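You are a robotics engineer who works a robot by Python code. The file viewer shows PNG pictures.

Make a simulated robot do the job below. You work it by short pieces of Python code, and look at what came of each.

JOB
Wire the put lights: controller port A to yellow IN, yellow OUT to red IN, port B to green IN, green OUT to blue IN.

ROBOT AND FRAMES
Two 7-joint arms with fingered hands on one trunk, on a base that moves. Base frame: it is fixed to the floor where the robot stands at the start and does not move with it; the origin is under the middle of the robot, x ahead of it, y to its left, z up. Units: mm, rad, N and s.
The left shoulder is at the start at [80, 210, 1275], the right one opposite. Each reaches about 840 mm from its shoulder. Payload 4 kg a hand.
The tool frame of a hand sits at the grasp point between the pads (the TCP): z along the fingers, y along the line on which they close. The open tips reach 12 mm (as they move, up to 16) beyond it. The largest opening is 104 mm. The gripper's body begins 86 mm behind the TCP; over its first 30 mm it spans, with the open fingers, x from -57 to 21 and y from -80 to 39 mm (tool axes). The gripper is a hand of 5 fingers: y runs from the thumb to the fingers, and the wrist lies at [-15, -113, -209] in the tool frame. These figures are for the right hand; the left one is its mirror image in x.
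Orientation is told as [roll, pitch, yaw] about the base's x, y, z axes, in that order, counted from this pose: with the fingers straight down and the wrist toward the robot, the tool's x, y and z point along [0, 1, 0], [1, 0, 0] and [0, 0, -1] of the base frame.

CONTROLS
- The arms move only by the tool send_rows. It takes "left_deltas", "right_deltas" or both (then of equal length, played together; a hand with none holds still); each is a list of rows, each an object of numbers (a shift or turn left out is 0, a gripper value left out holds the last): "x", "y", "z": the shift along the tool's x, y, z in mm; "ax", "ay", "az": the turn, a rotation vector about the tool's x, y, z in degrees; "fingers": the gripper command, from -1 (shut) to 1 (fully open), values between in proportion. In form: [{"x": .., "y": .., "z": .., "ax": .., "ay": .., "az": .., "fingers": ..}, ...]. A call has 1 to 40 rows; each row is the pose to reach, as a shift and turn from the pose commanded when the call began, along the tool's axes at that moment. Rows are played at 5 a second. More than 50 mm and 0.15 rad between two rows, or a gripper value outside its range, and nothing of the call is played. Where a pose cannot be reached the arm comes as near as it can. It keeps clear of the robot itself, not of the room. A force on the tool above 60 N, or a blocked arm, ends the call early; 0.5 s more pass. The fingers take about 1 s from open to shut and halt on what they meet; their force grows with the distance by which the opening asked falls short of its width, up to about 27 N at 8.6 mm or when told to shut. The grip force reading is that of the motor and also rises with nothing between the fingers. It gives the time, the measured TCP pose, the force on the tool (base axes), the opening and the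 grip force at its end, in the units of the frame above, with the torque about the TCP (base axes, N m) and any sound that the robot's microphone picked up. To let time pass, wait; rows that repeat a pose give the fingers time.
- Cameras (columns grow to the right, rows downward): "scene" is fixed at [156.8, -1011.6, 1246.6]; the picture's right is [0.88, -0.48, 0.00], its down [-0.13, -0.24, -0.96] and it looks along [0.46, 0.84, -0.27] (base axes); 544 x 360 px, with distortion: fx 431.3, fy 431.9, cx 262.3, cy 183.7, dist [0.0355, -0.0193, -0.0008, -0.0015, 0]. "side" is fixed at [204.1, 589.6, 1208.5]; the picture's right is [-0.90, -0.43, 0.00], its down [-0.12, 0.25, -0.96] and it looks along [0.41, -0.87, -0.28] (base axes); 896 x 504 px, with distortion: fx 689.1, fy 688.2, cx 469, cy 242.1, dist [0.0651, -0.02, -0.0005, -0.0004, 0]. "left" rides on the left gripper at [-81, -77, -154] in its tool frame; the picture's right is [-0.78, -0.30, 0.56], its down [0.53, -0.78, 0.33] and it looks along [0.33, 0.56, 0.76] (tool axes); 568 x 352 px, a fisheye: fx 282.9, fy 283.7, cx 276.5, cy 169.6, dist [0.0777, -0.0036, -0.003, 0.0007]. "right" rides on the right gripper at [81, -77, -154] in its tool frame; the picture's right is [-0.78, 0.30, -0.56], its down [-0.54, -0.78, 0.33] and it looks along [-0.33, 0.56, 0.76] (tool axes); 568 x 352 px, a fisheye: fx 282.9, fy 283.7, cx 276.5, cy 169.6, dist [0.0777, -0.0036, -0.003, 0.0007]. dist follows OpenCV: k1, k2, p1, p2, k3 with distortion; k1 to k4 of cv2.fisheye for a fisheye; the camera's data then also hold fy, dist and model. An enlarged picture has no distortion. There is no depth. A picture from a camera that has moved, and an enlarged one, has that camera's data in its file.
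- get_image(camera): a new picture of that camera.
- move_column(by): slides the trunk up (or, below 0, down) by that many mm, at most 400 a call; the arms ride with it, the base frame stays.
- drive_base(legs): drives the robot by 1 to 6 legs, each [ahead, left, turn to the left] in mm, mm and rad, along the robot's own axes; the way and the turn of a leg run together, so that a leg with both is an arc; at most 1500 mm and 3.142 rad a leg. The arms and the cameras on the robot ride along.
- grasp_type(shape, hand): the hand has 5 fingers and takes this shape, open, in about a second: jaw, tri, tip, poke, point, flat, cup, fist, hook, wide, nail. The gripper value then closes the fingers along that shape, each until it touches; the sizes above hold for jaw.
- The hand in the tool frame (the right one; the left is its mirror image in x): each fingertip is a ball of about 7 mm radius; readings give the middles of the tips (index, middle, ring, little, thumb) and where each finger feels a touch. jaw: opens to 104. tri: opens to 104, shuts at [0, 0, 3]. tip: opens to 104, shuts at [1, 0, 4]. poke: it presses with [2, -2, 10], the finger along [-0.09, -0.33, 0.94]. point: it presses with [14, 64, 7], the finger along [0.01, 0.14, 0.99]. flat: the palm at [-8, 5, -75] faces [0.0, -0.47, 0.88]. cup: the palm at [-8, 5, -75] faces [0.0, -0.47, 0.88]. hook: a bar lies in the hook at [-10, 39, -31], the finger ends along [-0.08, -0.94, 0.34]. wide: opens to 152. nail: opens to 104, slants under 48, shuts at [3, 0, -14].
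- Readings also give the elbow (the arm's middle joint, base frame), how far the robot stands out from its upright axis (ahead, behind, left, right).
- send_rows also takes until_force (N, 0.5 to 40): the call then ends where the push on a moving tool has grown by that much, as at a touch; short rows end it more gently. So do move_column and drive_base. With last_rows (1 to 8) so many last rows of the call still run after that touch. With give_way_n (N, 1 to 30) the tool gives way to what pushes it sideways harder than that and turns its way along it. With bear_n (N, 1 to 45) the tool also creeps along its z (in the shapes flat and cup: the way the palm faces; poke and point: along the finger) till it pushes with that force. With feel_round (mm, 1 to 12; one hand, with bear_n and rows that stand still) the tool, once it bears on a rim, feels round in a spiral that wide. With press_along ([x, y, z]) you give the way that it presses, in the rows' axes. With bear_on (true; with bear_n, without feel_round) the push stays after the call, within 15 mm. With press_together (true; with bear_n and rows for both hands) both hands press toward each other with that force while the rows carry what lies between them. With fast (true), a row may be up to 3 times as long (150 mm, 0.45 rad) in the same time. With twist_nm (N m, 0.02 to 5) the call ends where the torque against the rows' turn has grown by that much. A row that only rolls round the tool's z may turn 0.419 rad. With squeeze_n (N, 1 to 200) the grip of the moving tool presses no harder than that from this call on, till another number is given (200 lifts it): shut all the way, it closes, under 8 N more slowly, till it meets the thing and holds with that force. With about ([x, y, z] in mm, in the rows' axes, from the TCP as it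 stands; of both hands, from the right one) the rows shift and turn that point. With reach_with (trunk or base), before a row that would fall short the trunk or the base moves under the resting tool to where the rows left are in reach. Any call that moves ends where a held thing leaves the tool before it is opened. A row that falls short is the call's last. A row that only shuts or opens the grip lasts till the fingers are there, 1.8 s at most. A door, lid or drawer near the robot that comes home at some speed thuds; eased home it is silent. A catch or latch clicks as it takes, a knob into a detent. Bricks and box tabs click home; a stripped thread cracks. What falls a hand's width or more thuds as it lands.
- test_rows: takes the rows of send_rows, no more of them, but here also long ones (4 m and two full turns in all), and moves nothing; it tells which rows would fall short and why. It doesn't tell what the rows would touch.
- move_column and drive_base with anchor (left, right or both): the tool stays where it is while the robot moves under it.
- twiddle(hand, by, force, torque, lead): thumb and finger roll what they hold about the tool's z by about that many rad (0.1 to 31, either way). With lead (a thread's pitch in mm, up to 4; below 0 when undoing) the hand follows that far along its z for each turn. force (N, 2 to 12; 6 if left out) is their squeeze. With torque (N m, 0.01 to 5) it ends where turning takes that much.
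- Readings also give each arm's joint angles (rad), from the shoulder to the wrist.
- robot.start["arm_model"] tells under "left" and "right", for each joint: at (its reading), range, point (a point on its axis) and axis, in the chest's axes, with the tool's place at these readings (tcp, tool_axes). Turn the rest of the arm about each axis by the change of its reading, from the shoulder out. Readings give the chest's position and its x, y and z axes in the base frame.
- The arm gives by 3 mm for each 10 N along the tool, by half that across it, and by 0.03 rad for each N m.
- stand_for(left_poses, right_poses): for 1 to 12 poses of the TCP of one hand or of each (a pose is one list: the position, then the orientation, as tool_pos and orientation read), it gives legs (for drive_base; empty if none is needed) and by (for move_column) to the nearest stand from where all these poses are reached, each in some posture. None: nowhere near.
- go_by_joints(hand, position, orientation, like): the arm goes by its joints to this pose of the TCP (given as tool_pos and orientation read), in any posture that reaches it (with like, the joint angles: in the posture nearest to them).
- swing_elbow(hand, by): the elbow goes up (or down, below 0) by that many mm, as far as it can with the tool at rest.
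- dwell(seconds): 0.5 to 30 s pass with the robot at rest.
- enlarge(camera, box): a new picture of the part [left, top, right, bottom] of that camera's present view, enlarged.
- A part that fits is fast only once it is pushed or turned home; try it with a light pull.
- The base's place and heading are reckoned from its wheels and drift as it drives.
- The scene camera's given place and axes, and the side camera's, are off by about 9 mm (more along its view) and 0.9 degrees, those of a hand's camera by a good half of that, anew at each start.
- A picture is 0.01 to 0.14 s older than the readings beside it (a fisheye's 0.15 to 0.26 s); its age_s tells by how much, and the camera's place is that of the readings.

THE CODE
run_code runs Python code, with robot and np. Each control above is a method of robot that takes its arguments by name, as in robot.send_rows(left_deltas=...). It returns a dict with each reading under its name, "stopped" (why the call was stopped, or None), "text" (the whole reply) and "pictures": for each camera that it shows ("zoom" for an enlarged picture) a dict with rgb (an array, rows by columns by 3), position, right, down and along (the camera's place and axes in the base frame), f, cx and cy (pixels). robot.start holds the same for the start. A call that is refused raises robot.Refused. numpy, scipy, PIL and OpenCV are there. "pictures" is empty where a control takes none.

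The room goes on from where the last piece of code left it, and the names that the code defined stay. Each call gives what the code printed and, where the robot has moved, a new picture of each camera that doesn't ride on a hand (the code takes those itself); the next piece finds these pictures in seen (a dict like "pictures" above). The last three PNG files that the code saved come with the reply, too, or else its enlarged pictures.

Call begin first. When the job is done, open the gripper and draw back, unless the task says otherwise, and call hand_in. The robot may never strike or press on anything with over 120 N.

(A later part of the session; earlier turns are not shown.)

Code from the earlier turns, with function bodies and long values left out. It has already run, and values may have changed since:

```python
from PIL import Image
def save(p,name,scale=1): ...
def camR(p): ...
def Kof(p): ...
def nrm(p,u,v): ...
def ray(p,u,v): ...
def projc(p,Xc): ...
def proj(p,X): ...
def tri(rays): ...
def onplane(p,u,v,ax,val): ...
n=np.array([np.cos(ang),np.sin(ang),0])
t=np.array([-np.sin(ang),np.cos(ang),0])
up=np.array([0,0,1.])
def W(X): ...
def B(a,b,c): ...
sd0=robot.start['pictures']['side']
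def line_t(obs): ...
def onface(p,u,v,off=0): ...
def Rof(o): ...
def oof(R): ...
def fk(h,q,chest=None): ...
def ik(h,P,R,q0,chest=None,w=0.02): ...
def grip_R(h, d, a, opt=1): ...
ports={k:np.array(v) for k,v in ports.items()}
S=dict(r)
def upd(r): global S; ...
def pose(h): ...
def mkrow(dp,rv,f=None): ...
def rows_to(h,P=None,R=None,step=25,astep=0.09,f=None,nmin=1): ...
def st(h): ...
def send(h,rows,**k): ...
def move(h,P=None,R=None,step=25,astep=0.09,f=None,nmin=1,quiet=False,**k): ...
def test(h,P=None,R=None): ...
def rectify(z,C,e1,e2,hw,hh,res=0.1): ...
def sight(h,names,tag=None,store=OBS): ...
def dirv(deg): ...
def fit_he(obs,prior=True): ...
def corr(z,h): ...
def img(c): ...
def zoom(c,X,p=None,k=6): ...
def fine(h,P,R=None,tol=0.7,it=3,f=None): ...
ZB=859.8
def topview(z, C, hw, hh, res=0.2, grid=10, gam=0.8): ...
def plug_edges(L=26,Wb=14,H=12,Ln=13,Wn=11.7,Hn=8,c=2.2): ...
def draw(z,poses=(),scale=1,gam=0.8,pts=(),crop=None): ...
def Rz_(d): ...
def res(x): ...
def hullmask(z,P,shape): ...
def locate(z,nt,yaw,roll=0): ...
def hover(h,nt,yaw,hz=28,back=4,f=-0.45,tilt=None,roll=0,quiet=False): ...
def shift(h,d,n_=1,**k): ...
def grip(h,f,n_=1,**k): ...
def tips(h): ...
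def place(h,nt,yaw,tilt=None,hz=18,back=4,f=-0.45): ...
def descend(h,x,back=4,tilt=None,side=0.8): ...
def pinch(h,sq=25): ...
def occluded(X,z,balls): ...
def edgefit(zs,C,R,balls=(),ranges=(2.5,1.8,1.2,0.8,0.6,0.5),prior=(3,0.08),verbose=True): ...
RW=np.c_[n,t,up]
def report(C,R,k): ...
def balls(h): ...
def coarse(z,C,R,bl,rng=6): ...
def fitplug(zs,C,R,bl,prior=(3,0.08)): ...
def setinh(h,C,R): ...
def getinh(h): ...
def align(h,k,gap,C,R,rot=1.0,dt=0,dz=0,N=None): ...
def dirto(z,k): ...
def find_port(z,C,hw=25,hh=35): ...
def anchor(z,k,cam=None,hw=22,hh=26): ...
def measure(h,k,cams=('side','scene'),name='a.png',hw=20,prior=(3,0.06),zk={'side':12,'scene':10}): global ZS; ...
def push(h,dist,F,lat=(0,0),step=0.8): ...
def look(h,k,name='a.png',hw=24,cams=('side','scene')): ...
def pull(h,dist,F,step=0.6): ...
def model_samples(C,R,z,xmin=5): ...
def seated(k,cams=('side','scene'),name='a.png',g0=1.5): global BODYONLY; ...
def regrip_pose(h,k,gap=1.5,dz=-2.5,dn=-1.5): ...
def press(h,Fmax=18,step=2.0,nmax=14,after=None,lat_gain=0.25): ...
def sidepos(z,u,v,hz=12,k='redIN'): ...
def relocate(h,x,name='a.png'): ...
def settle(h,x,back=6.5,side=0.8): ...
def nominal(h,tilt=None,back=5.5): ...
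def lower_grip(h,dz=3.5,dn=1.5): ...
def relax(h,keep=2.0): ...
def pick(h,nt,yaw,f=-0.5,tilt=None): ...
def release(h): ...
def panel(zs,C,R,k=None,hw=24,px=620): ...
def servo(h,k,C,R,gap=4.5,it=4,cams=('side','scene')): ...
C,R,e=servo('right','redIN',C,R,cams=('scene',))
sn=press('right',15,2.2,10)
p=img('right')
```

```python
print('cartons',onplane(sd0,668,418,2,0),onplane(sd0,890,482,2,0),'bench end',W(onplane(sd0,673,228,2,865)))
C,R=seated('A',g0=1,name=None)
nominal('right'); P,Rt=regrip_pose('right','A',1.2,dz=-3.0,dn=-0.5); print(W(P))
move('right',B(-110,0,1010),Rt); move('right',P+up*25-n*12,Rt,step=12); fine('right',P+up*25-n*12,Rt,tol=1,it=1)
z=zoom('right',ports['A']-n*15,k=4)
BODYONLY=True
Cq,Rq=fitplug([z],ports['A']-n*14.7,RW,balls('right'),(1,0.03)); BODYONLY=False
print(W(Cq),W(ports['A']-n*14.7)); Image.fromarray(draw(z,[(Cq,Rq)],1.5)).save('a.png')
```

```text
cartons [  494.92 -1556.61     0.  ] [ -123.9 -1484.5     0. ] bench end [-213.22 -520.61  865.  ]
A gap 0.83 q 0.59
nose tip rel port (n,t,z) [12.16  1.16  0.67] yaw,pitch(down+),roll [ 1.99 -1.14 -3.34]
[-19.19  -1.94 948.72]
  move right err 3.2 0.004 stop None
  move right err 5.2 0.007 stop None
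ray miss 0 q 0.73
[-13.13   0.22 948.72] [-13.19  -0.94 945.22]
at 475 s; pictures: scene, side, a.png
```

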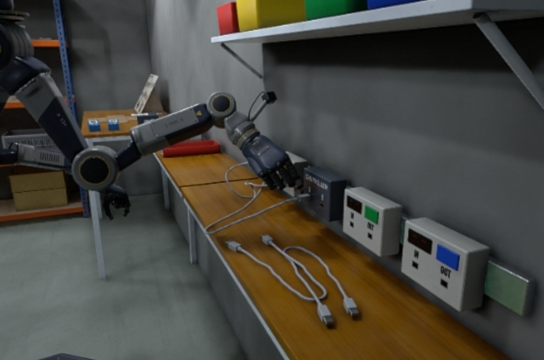

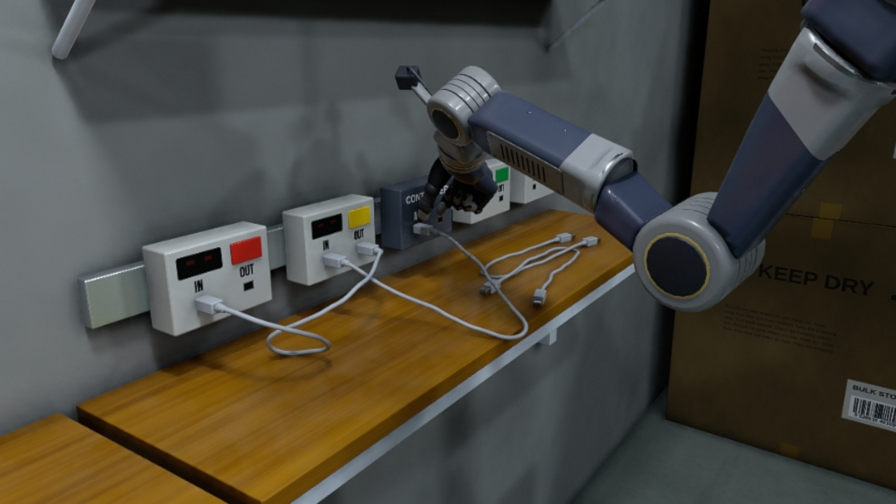

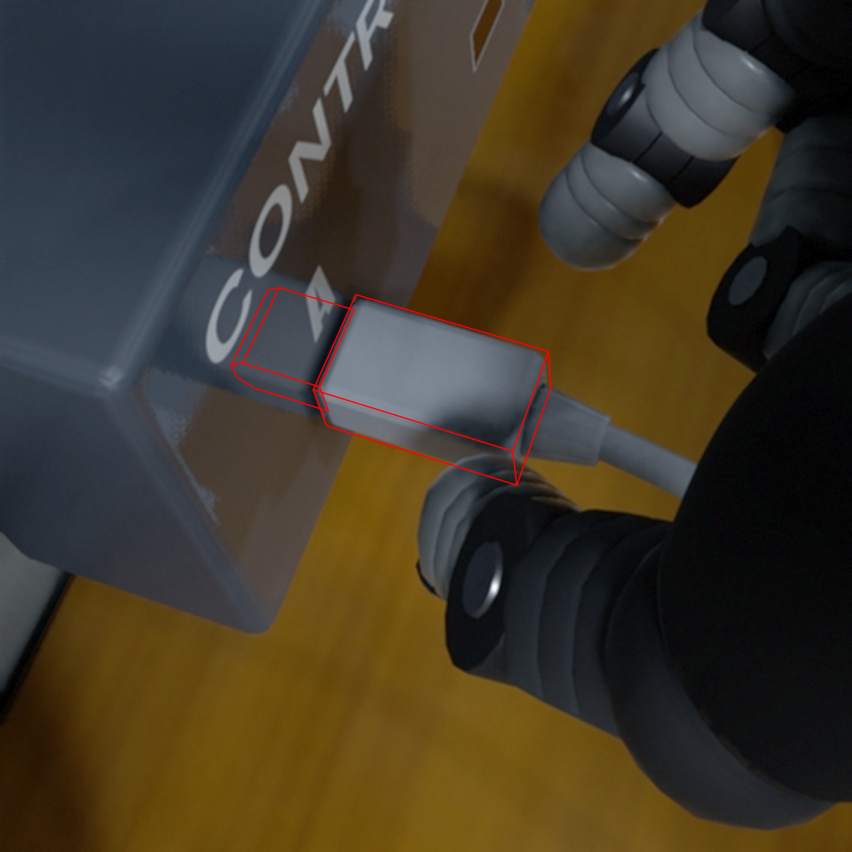

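```python
P=B(-19.5,-2.5,946.5)
move('right',P,Rt,step=4,until_force=3); fine('right',P,Rt,tol=1.0,it=1); look('right','A','a.png')
pinch('right'); press('right',13.5,2.2,7); look('right','A','b.png')
relax('right'); release('right'); C,R=seated('A',g0=1,name=None)
```

```text
move right err 1.6 0.005 stop None
  move right err 3.2 0.005 stop None
tips [0.7, 11.8, 4.0] [0.4, -13.8, 3.2] touch [[0.4, 6.4, 4.8], None, None, None, [-0.2, -7.8, 3.0]] gap 9.4 gf 6.9 F [-1.5, -1.3, 0.7]
tips [0.0, 11.2, 4.0] [0.3, -12.1, 2.9] touch [[1.6, 7.0, 4.1], None, None, None, [-0.2, -8.1, 1.3]] gap 7.9 gf 25.2 F [-0.7, -1.3, 0.8]
0 [-16.86  -2.91 943.6 ] [-4.35 -0.64  0.73] gap 8.1 [] 
1 [-16.53  -1.65 944.  ] [-7.01 -1.05  1.05] gap 8.1 [] 
2 [-16.62  -1.77 944.3 ] [-11.02  -0.03   1.3 ] gap 8.1 [] 
3 [-16.05  -2.19 944.7 ] [-14.02   1.25   1.67] gap 7.7 [] 
relaxed F [-2.81 -0.3  -1.13]
tips [0.3, 19.1, 4.1] [-1.1, -21.7, 2.8] touch None gap 25.6 gf 0.0 F [0.3, 0.9, 0.3]
A gap 0.60 q 0.57
nose tip rel port (n,t,z) [12.39  1.26  0.69] yaw,pitch(down+),roll [ 2.35 -0.75 -1.32]
at 495 s; pictures: scene, side, a.png, b.png
```

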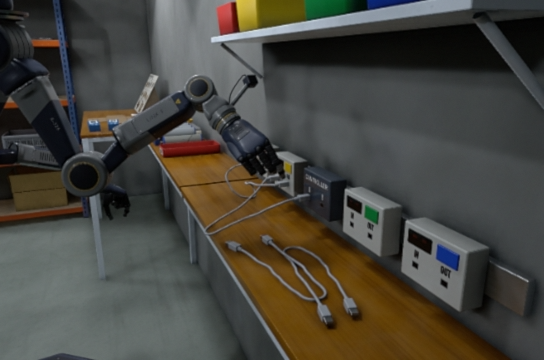

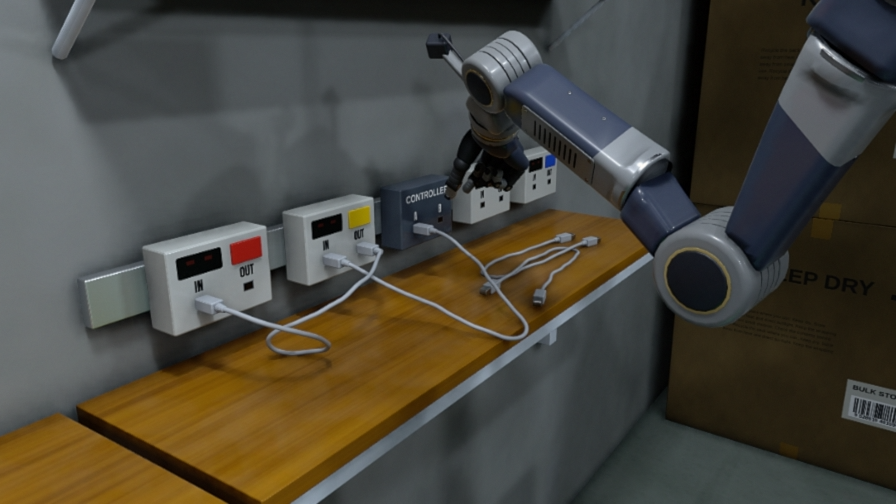

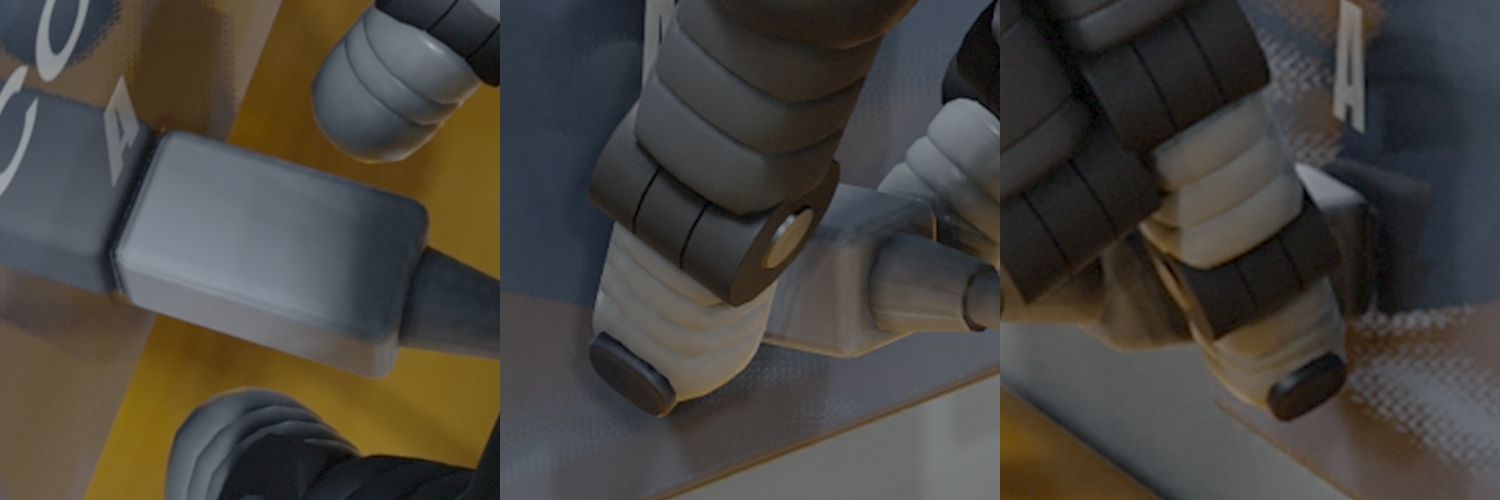

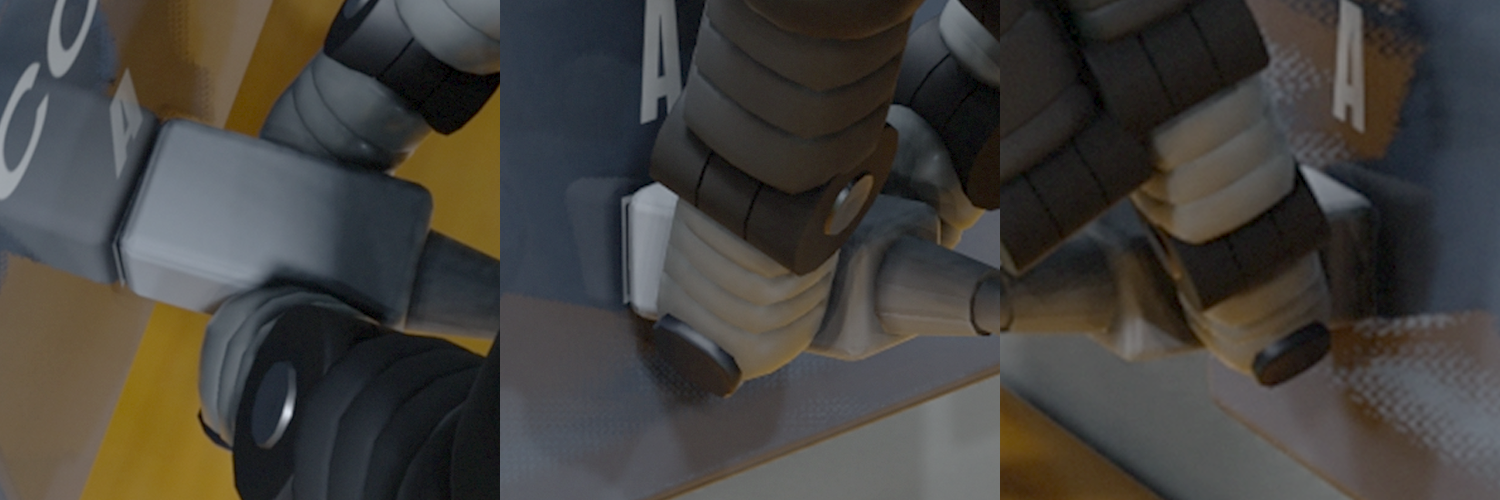

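```python
move('right',B(-200,60,1040),grip_R('right',dirv(70),35))
upd(robot.drive_base(legs=[[-45,-360,0]])); print(S['robot x, y, heading'],S['stopped']); st('right'); st('left')
move('right',B(-120,-400,1010),grip_R('right',dirv(90),35)); st('right')
p=img('right'); save(p,'a.png',2)
z=zoom('right',B(-110,-170,863),p,k=1.62)
Image.fromarray(topview(p,(-90,-170,863),230,140,res=0.4,grid=20)).save('b.png')
```

```text
move right err 1.6 0.003 stop None
[-2.0, -103.7, 0.0] None
right W [-197.79 -281.4  1042.8 ] P [ 453.8 -502.  1042.8] F [-1.2, 0.3, -1.0] gap 25.6 gf 0.0 q [ 0.94  0.46 -0.09  1.82  0.74 -1.67  0.17] stop None
left W [-402.61  385.84  701.7 ] P [345.4 187.5 701.7] F [0.2, 0.5, 0.4] gap 34.9 gf 0.0 q [ 0.36 -0.33  0.05  1.54  0.26 -0.59 -0.38] stop None
  move right err 2.4 0.005 stop None
right W [-118.34 -400.56 1008.4 ] P [ 515.6 -631.2 1008.4] F [0.3, -0.5, 0.6] gap 25.6 gf 0.1 q [ 0.98  0.99 -0.07  0.79  0.91 -1.61 -0.47] stop None
at 502 s; pictures: scene, side, a.png, b.png
```

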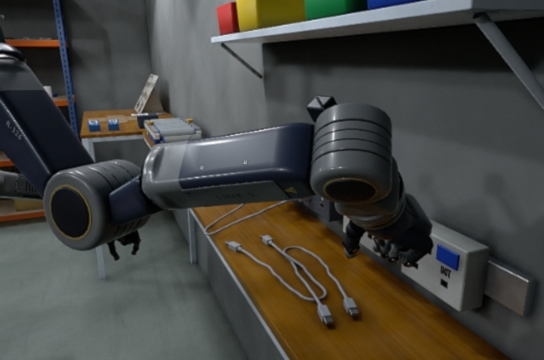

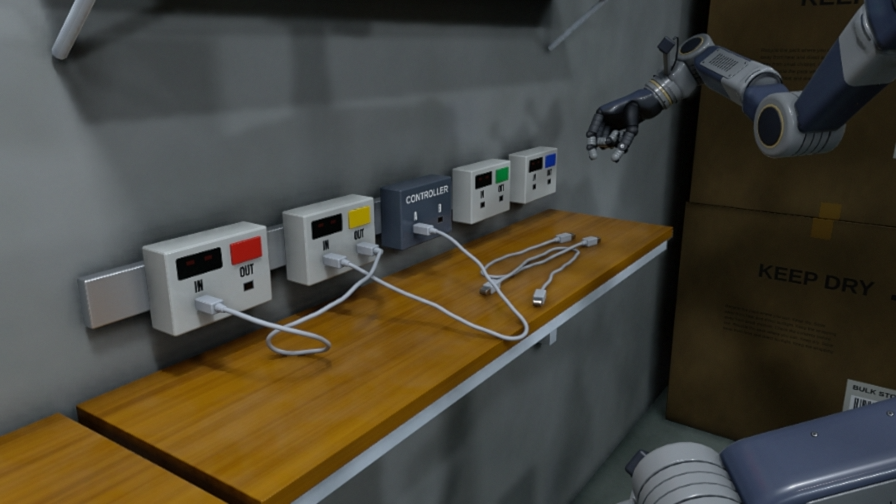

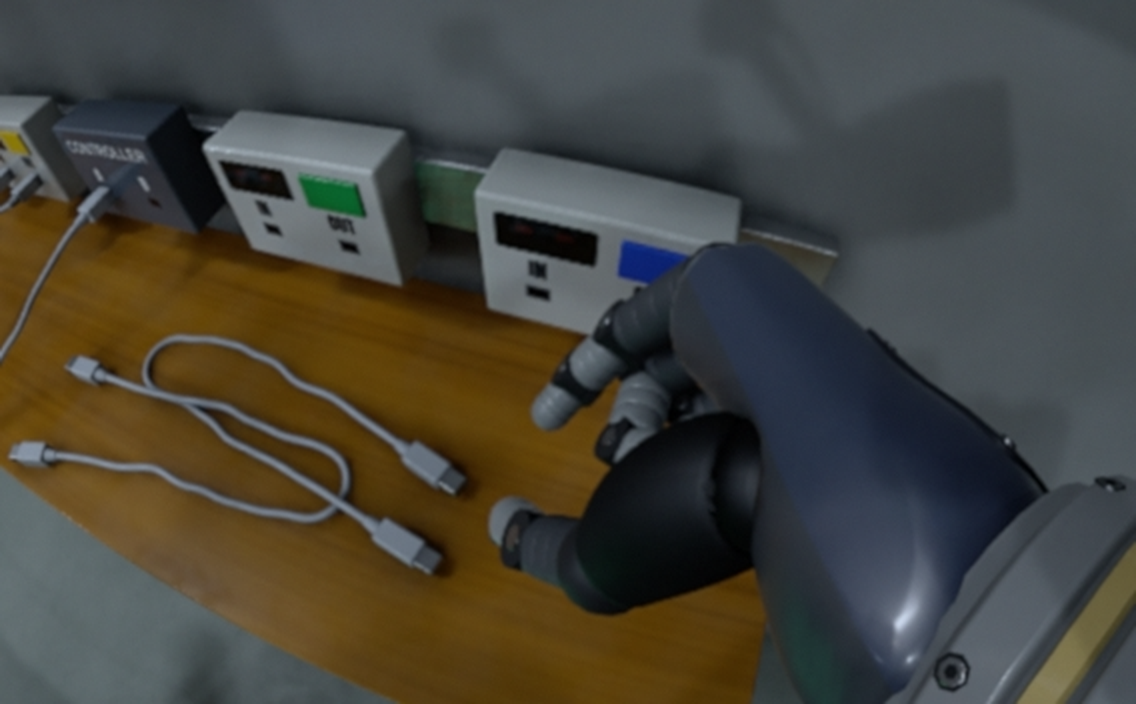

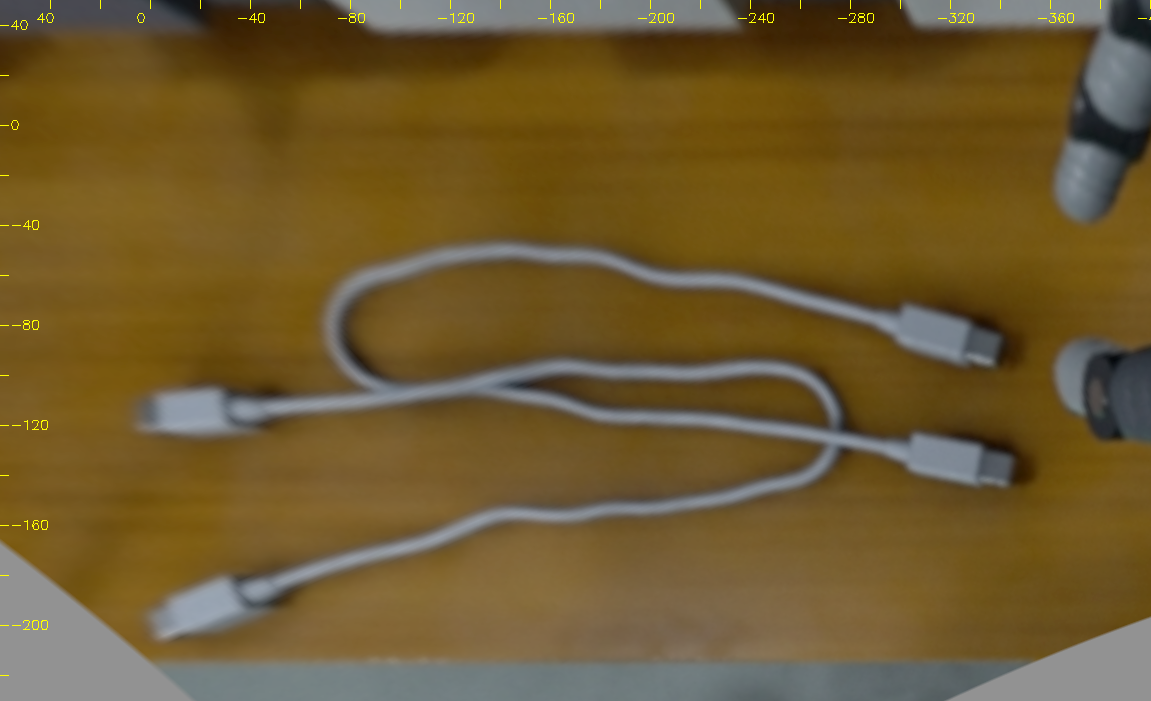

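```python
O2=[]
sight('right',['B','gIN','gOUT','bIN'],store=O2)
move('right',B(-110,-300,990),grip_R('right',dirv(20),35)); sight('right',['gOUT','bIN'],store=O2)
move('right',B(-90,-170,985),grip_R('right',dirv(0),38)); sight('right',['gIN','gOUT','bIN'],store=O2)
move('right',B(-90,-80,1000),grip_R('right',dirv(10),45)); sight('right',['B','gIN','gOUT'],store=O2)
for k in ['B','gIN','gOUT','bIN']:
    rs=[ray(o['z'],*o['uv']) for o in O2 if o['k']==k and o['sc']>0.7]
    X,e=tri(rs); print(k,W(X),W(ports[k]),e)
```

```text
B sc 0.90 [317.39 325.68] [12.4   8.43]
   gIN sc 0.98 [324.97 332.96] [13.12  8.91]
   gOUT sc 0.99 [317.58 329.99] [13.11  8.91]
   bIN sc 0.99 [298.64 319.33] [13.07  8.9 ]
  move right err 1.2 0.009 stop None
   gOUT sc 0.99 [347.46 275.66] [13.08  9.01]
   bIN sc 0.99 [313.04 309.01] [12.89  8.92]
  move right err 1.8 0.010 stop None
   gIN sc 0.99 [330.67 289.24] [13.07  9.1 ]
   gOUT sc 0.99 [310.16 315.3 ] [12.89  9.01]
   bIN sc 0.98 [294.56 321.84] [12.68  8.97]
  move right err 2.5 0.005 stop None
   B sc 0.97 [316.56 292.54] [13.15  9.02]
   gIN sc 0.99 [300.73 314.68] [12.96  9.  ]
   gOUT sc 0.98 [287.22 316.4 ] [12.8   8.91]
B [ -1.01 -58.07 941.75] [  2.89 -60.9  944.68] [0.72 0.72]
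gIN [  -0.54 -178.13  942.2 ] [   0.82 -177.57  949.4 ] [0.77 0.41 1.13]
gOUT [  -0.27 -238.59  942.02] [  -0.1 -237.6  949.8] [0.81 1.36 0.2  1.57]
bIN [   0.03 -358.62  942.4 ] [  -0.37 -355.93  950.  ] [0.46 0.63 0.62]
at 509 s; pictures: scene, side, 828_zoom.png, 829_zoom.png, 830_zoom.png
```

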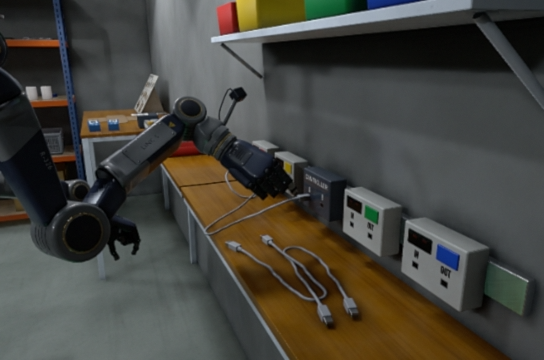

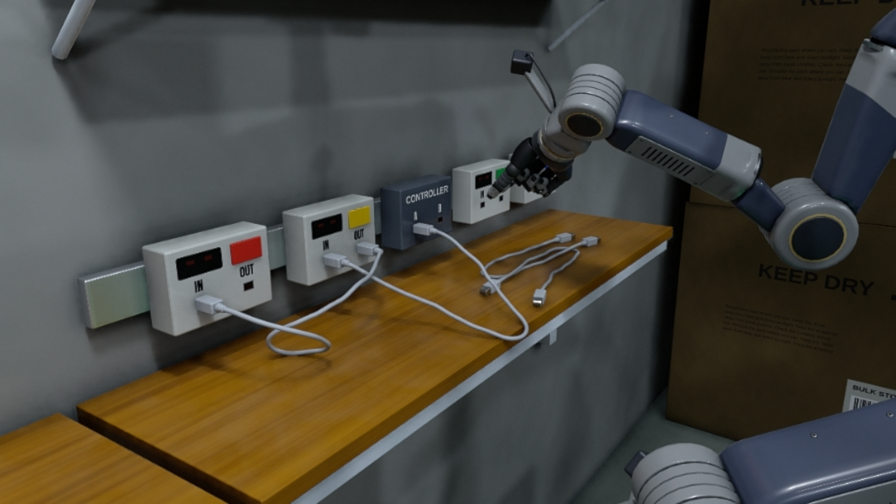

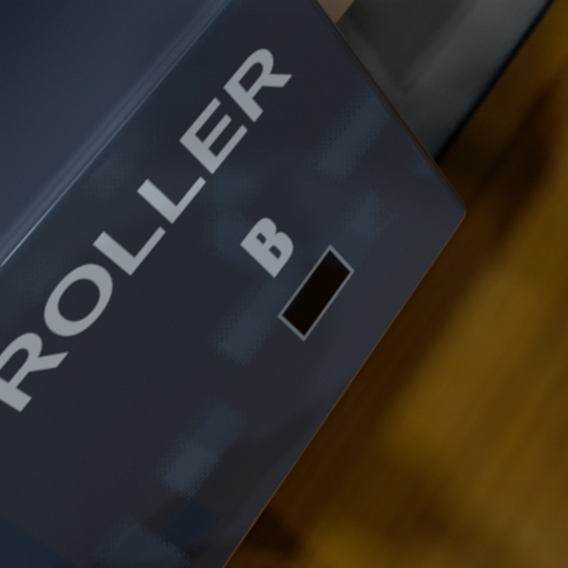

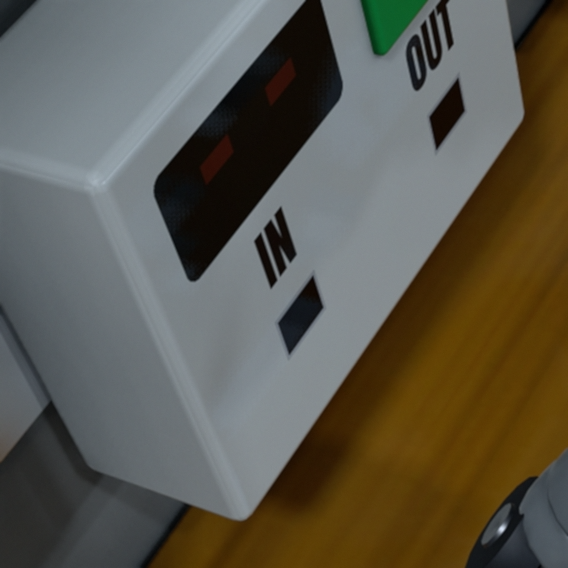

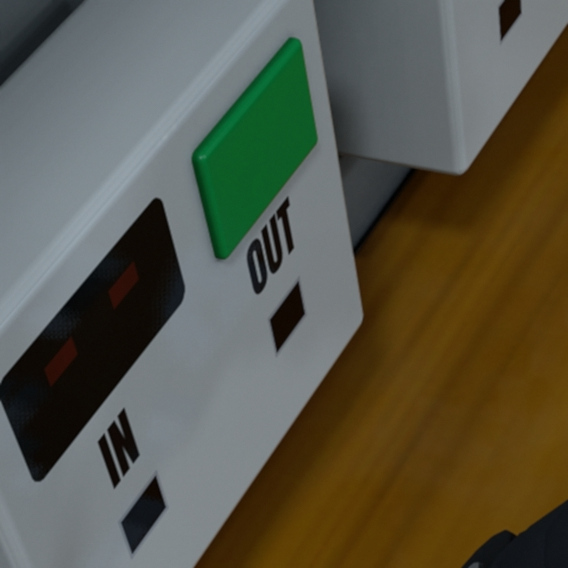

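```python
for k in ['B','gIN','gOUT','bIN']:
    ports[k]=tri([ray(o['z'],*o['uv']) for o in O2 if o['k']==k and o['sc']>0.7])[0]
move('right',B(-115,-70,965),grip_R('right',dirv(90),35))
x=hover('right',(-114,-21),93,f=-0.52,hz=24); save(zoom('side',B(-114,-20,890),k=5),'b.png')
```

```text
move right err 2.7 0.011 stop None
  move right err 3.2 0.002 stop None
plug [-116.62  -24.77   95.75] score 1.34
at 515 s; pictures: scene, side, a.png, b.png
```

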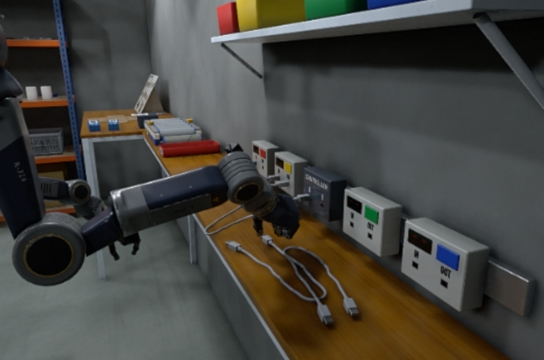

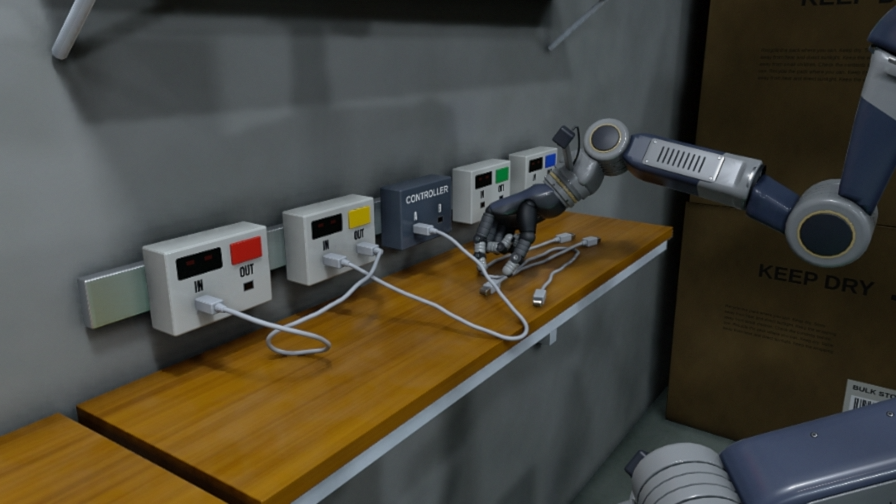

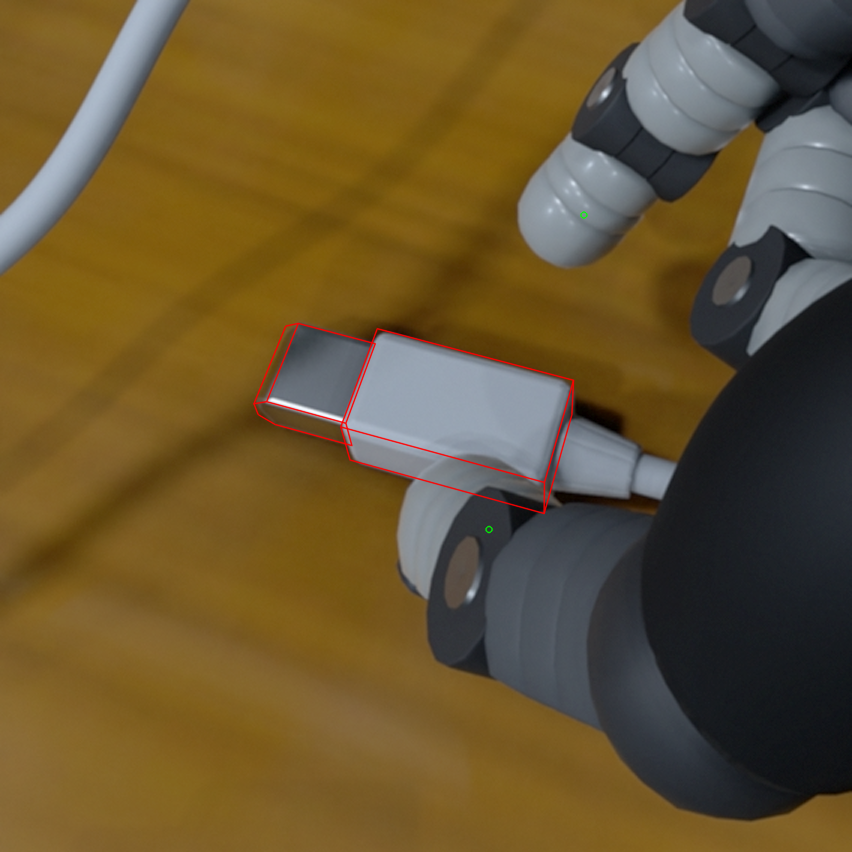

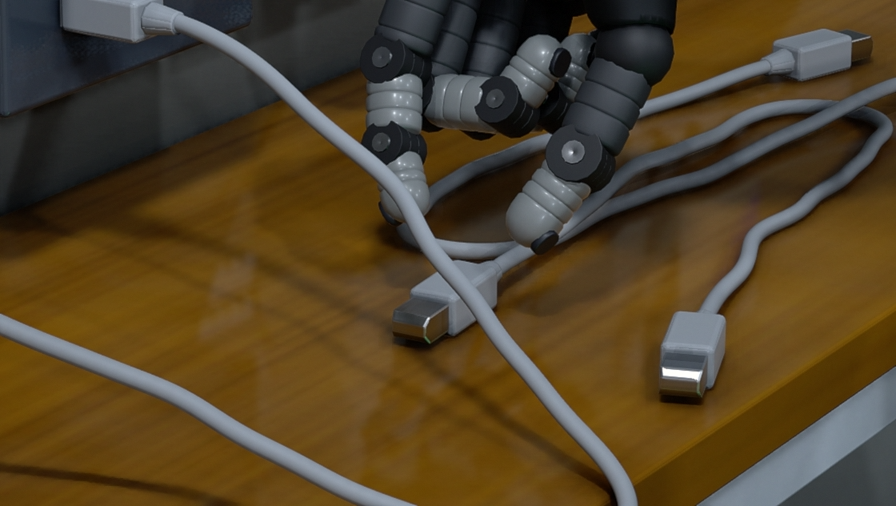

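```python
ok=descend('right',x,back=5)
if ok:
    x=relocate('right',x); settle('right',x,back=5); pinch('right')
    shift('right',up*20-t*8,4)
    move('right',B(-92,-75,ZB+45),grip_R('right',dirv(90),35),step=8)
    save(zoom('scene',B(-130,-170,870),k=3.2),'a.png',2)
    move('right',B(-80,-120,ZB+35),grip_R('right',dirv(88),35),step=8); tips('right')
    save(zoom('side',B(-130,-170,870),k=4),'b.png'); save(zoom('scene',B(-130,-200,870),k=3.2),'c.png',2)
```

```text
move right err 6.1 0.000 stop stopped in row 6 (right hand): the force on the tool changed by as much as was asked; the commanded pose now lies on the row's line, as far along as the tool got
down [-114.78  -28.82  872.8 ] target [-115.32  -29.66  871.8 ] touch [None, None, None, None, [-7.2, -21.7, 12.2]] F [0.3, -0.3, 0.2]
plug [-114.12  -25.89   95.49] score 1.35 in tool [-1.71  0.92  7.36]
z 872.6 touch [[1.3, 6.9, 4.0], None, None, None, [-2.1, -12.1, 5.5]]
z 874.3 lifts 5 touch [[0.2, 6.8, 4.4], None, None, None, [-0.2, -7.9, 2.9]]
tips [0.8, 12.3, 4.2] [0.0, -14.0, 2.2] touch [[0.6, 7.3, 4.1], None, None, None, [-0.3, -8.0, 2.4]] gap 13.2 gf 6.8 F [-0.3, -0.2, -0.5]
tips [0.9, 11.4, 3.9] [-0.3, -11.8, 2.0] touch [[0.5, 7.3, 4.3], None, None, None, [0.1, -6.6, 2.4]] gap 9.6 gf 25.4 F [0.4, 0.4, -0.5]
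  move right err 2.5 0.009 stop None
  move right err 1.8 0.005 stop None
tips [0.9, 11.4, 3.9] [0.5, -12.0, 1.4] touch [[1.0, 8.4, 3.3], None, None, None, [0.5, -7.3, 2.0]] gap 9.5 gf 25.0 F [-0.5, 0.4, 0.3]
at 534 s; pictures: scene, side, a.png, b.png, c.png
```

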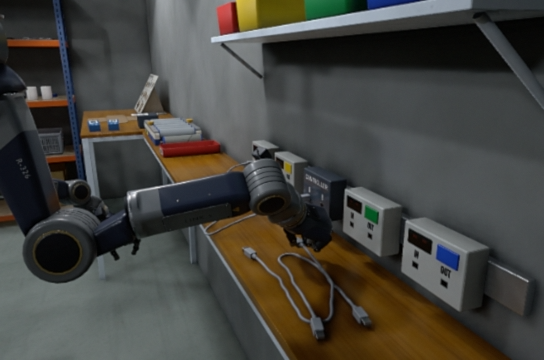

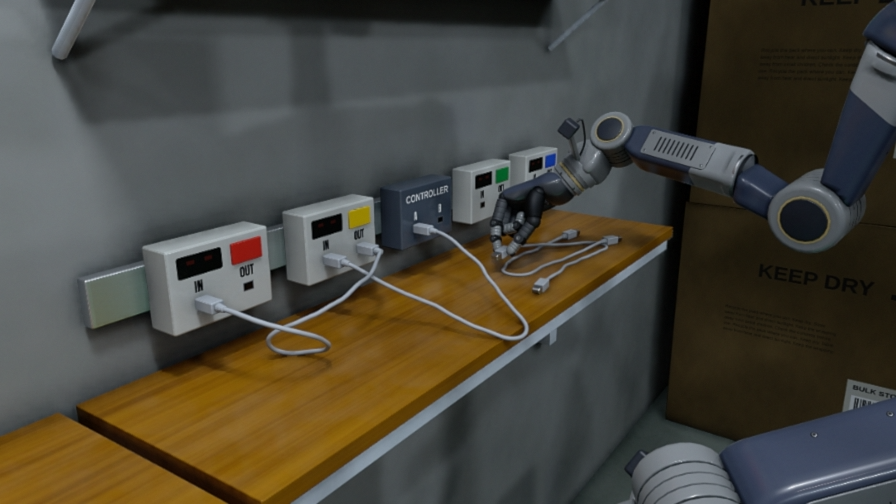

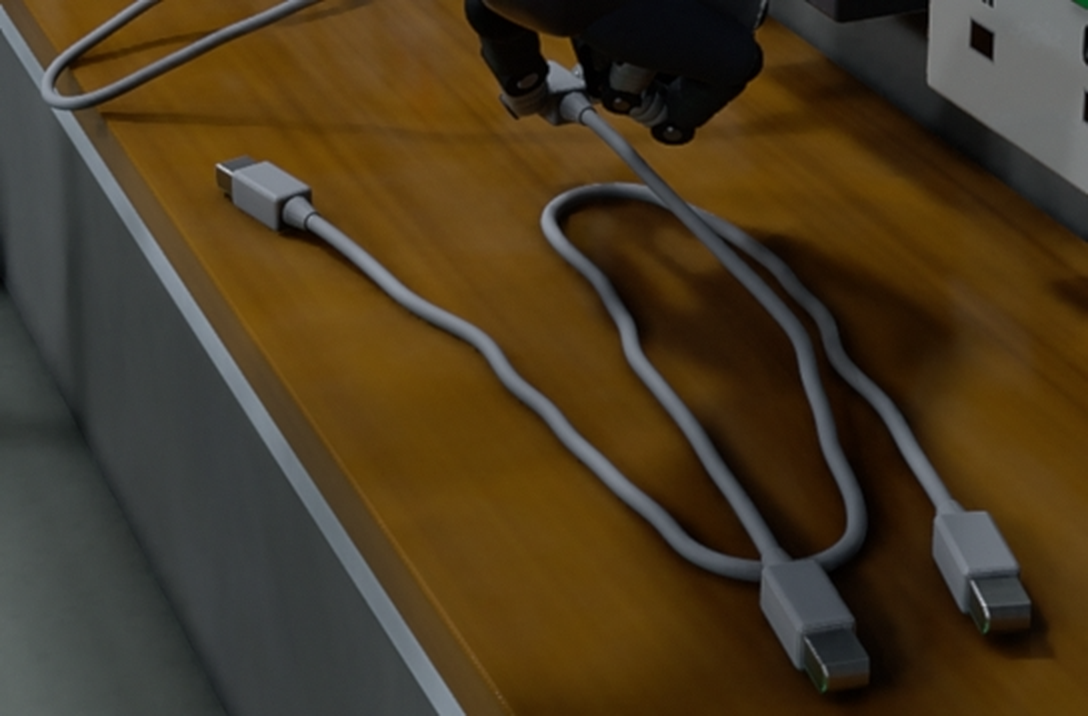

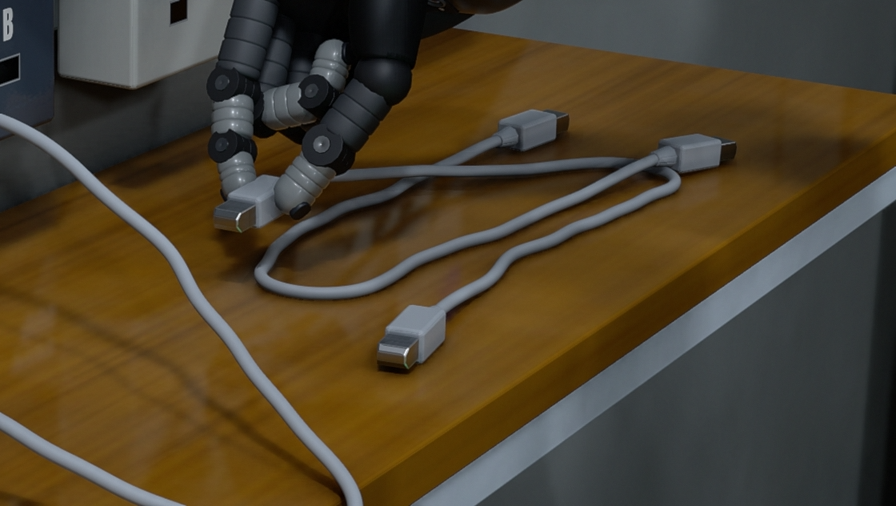

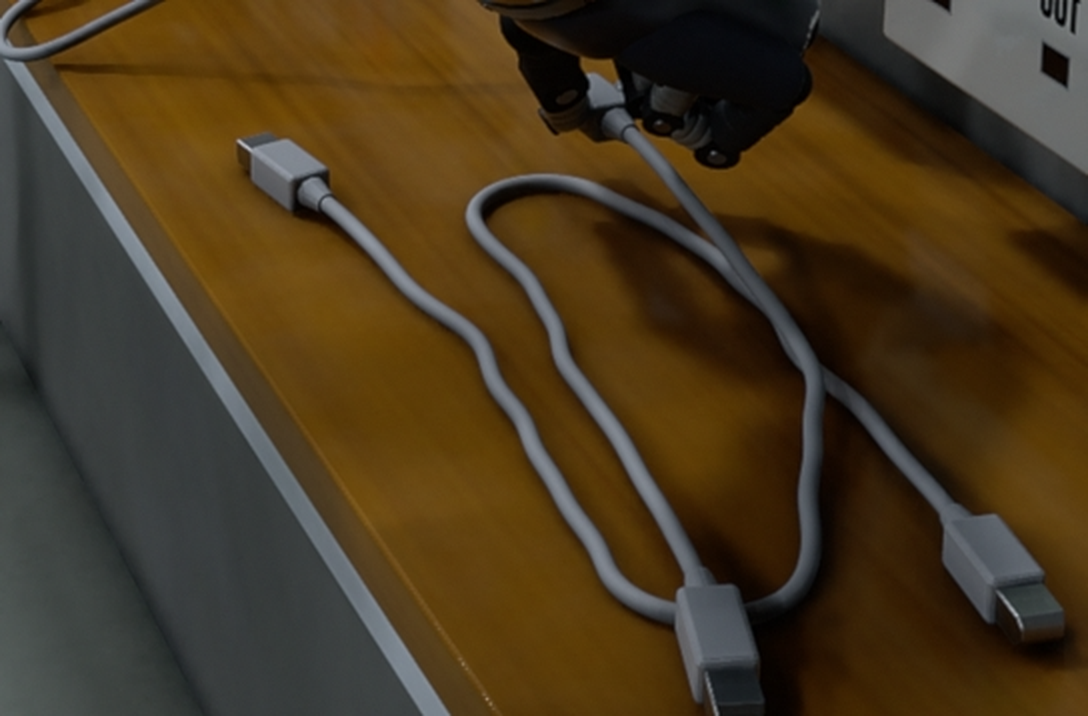

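```python
def scenemap(C=(-100,-230,863),hw=230,hh=130,name='a.png',k=2.2):
    z=anchor(zoom('scene',B(C[0]-10,C[1]-30,C[2]),k=k),'gOUT','scene'); Image.fromarray(topview(z,C,hw,hh,res=0.4,grid=20)).save(name); return z
scenemap(); st('right')
```

```text
right W [ -80.1  -118.82  896.2 ] P [ 593.3 -357.7  896.2] F [-0.5, 0.4, 0.3] gap 9.5 gf 25.0 q [ 0.58  0.47 -0.29  1.26  0.76 -1.11 -0.02] stop None
at 534 s; pictures: a.png
```

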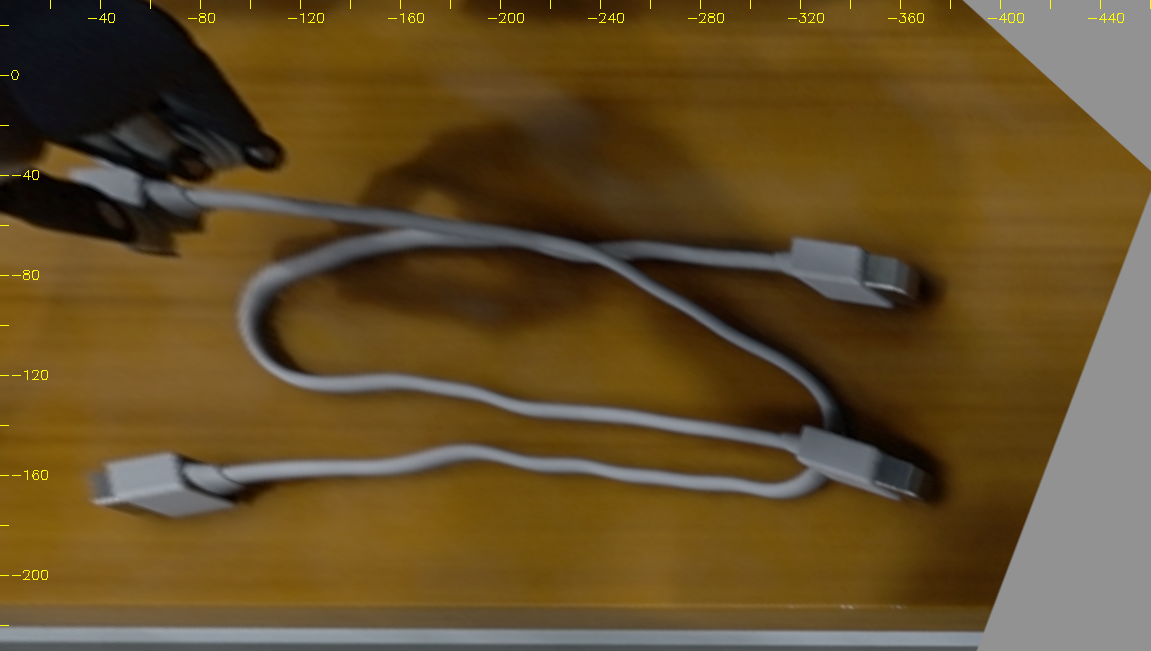

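```python
move('right',B(-98,-165,ZB+32),grip_R('right',dirv(90),35),step=6); tips('right')
scenemap(name='a.png'); save(zoom('side',B(-130,-220,870),k=4),'b.png')
Pt,Rt=pose('right'); z=zoom('right',Pt-up*20+t*15,k=3); Image.fromarray(topview(z,(-100,-150,863),70,70,res=0.25,grid=10)).save('c.png')
```

```text
move right err 2.1 0.008 stop None
tips [0.9, 11.4, 3.9] [0.5, -12.0, 1.4] touch [[0.7, 8.6, 3.7], None, None, None, [1.2, -6.8, 1.7]] gap 9.5 gf 25.1 F [0.0, -1.0, 0.2]
at 536 s; pictures: scene, side, a.png, b.png, c.png
```

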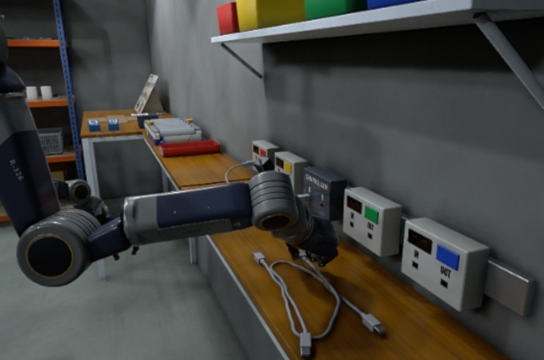

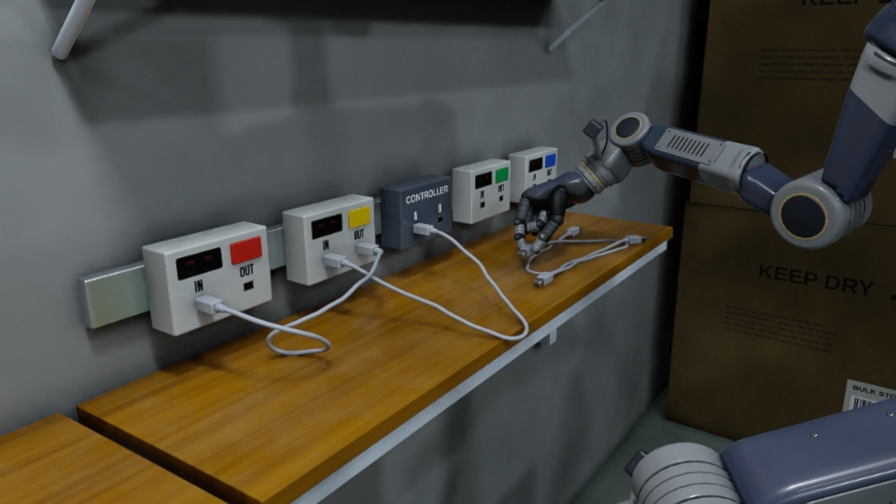

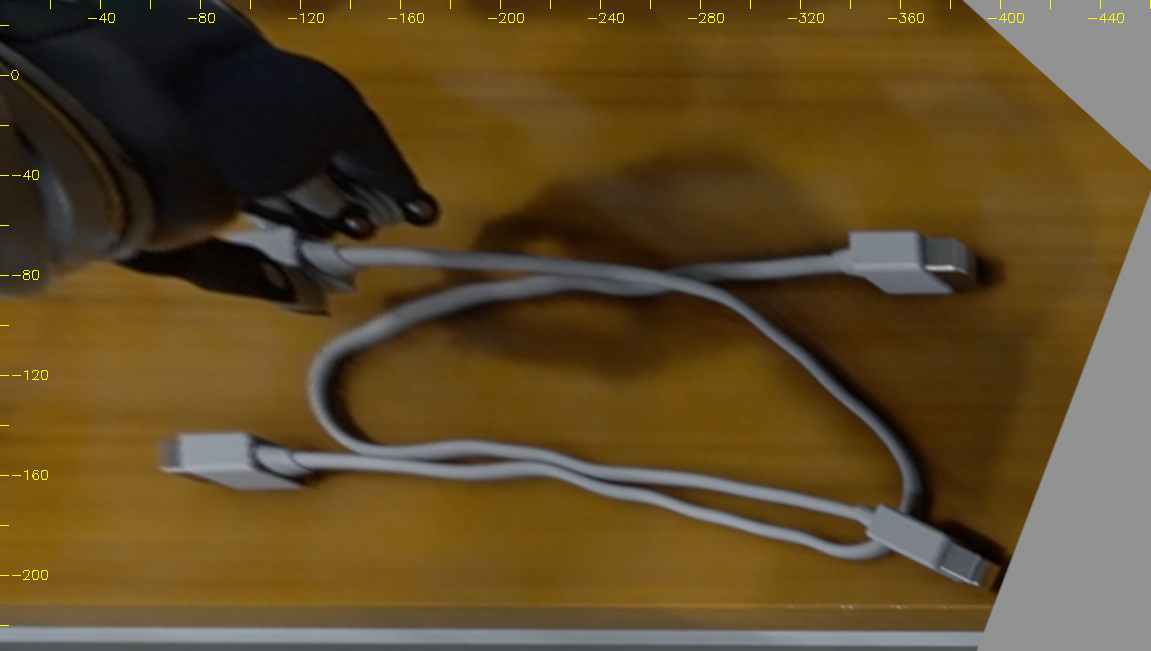

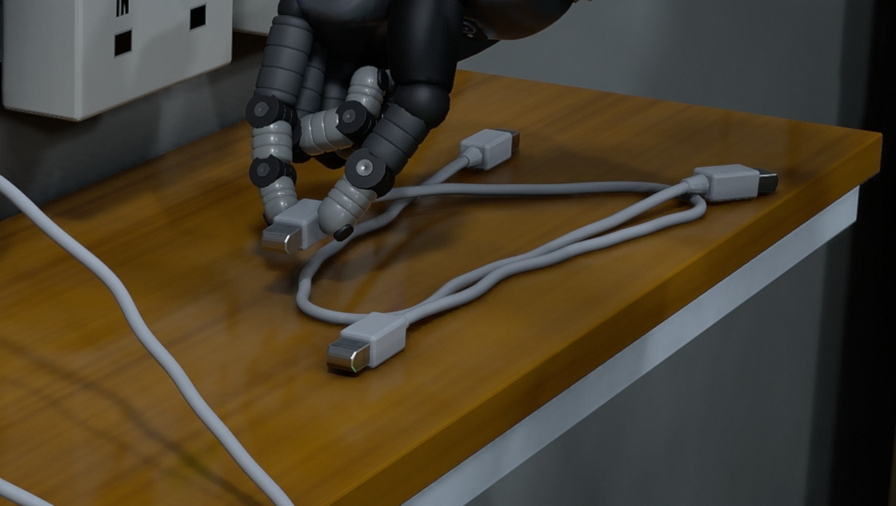

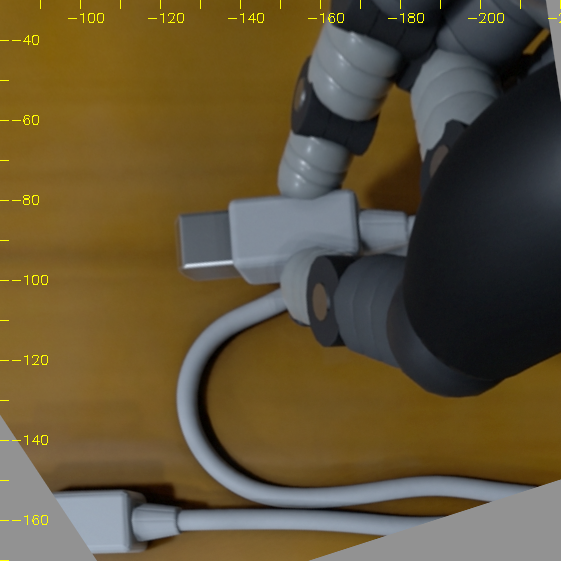

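```python
move('right',B(-106,-163,ZB+30),grip_R('right',dirv(112),35),step=4,astep=0.04); tips('right')
scenemap(name='a.png'); save(zoom('side',B(-130,-220,870),k=4),'b.png')
```

```text
move right err 2.6 0.003 stop None
tips [0.9, 11.4, 3.9] [0.9, -11.7, 2.4] touch [[0.4, 7.4, 3.5], None, None, None, [1.7, -7.4, 1.7]] gap 9.5 gf 25.2 F [-0.3, 0.5, -0.2]
at 539 s; pictures: scene, side, a.png, b.png
```

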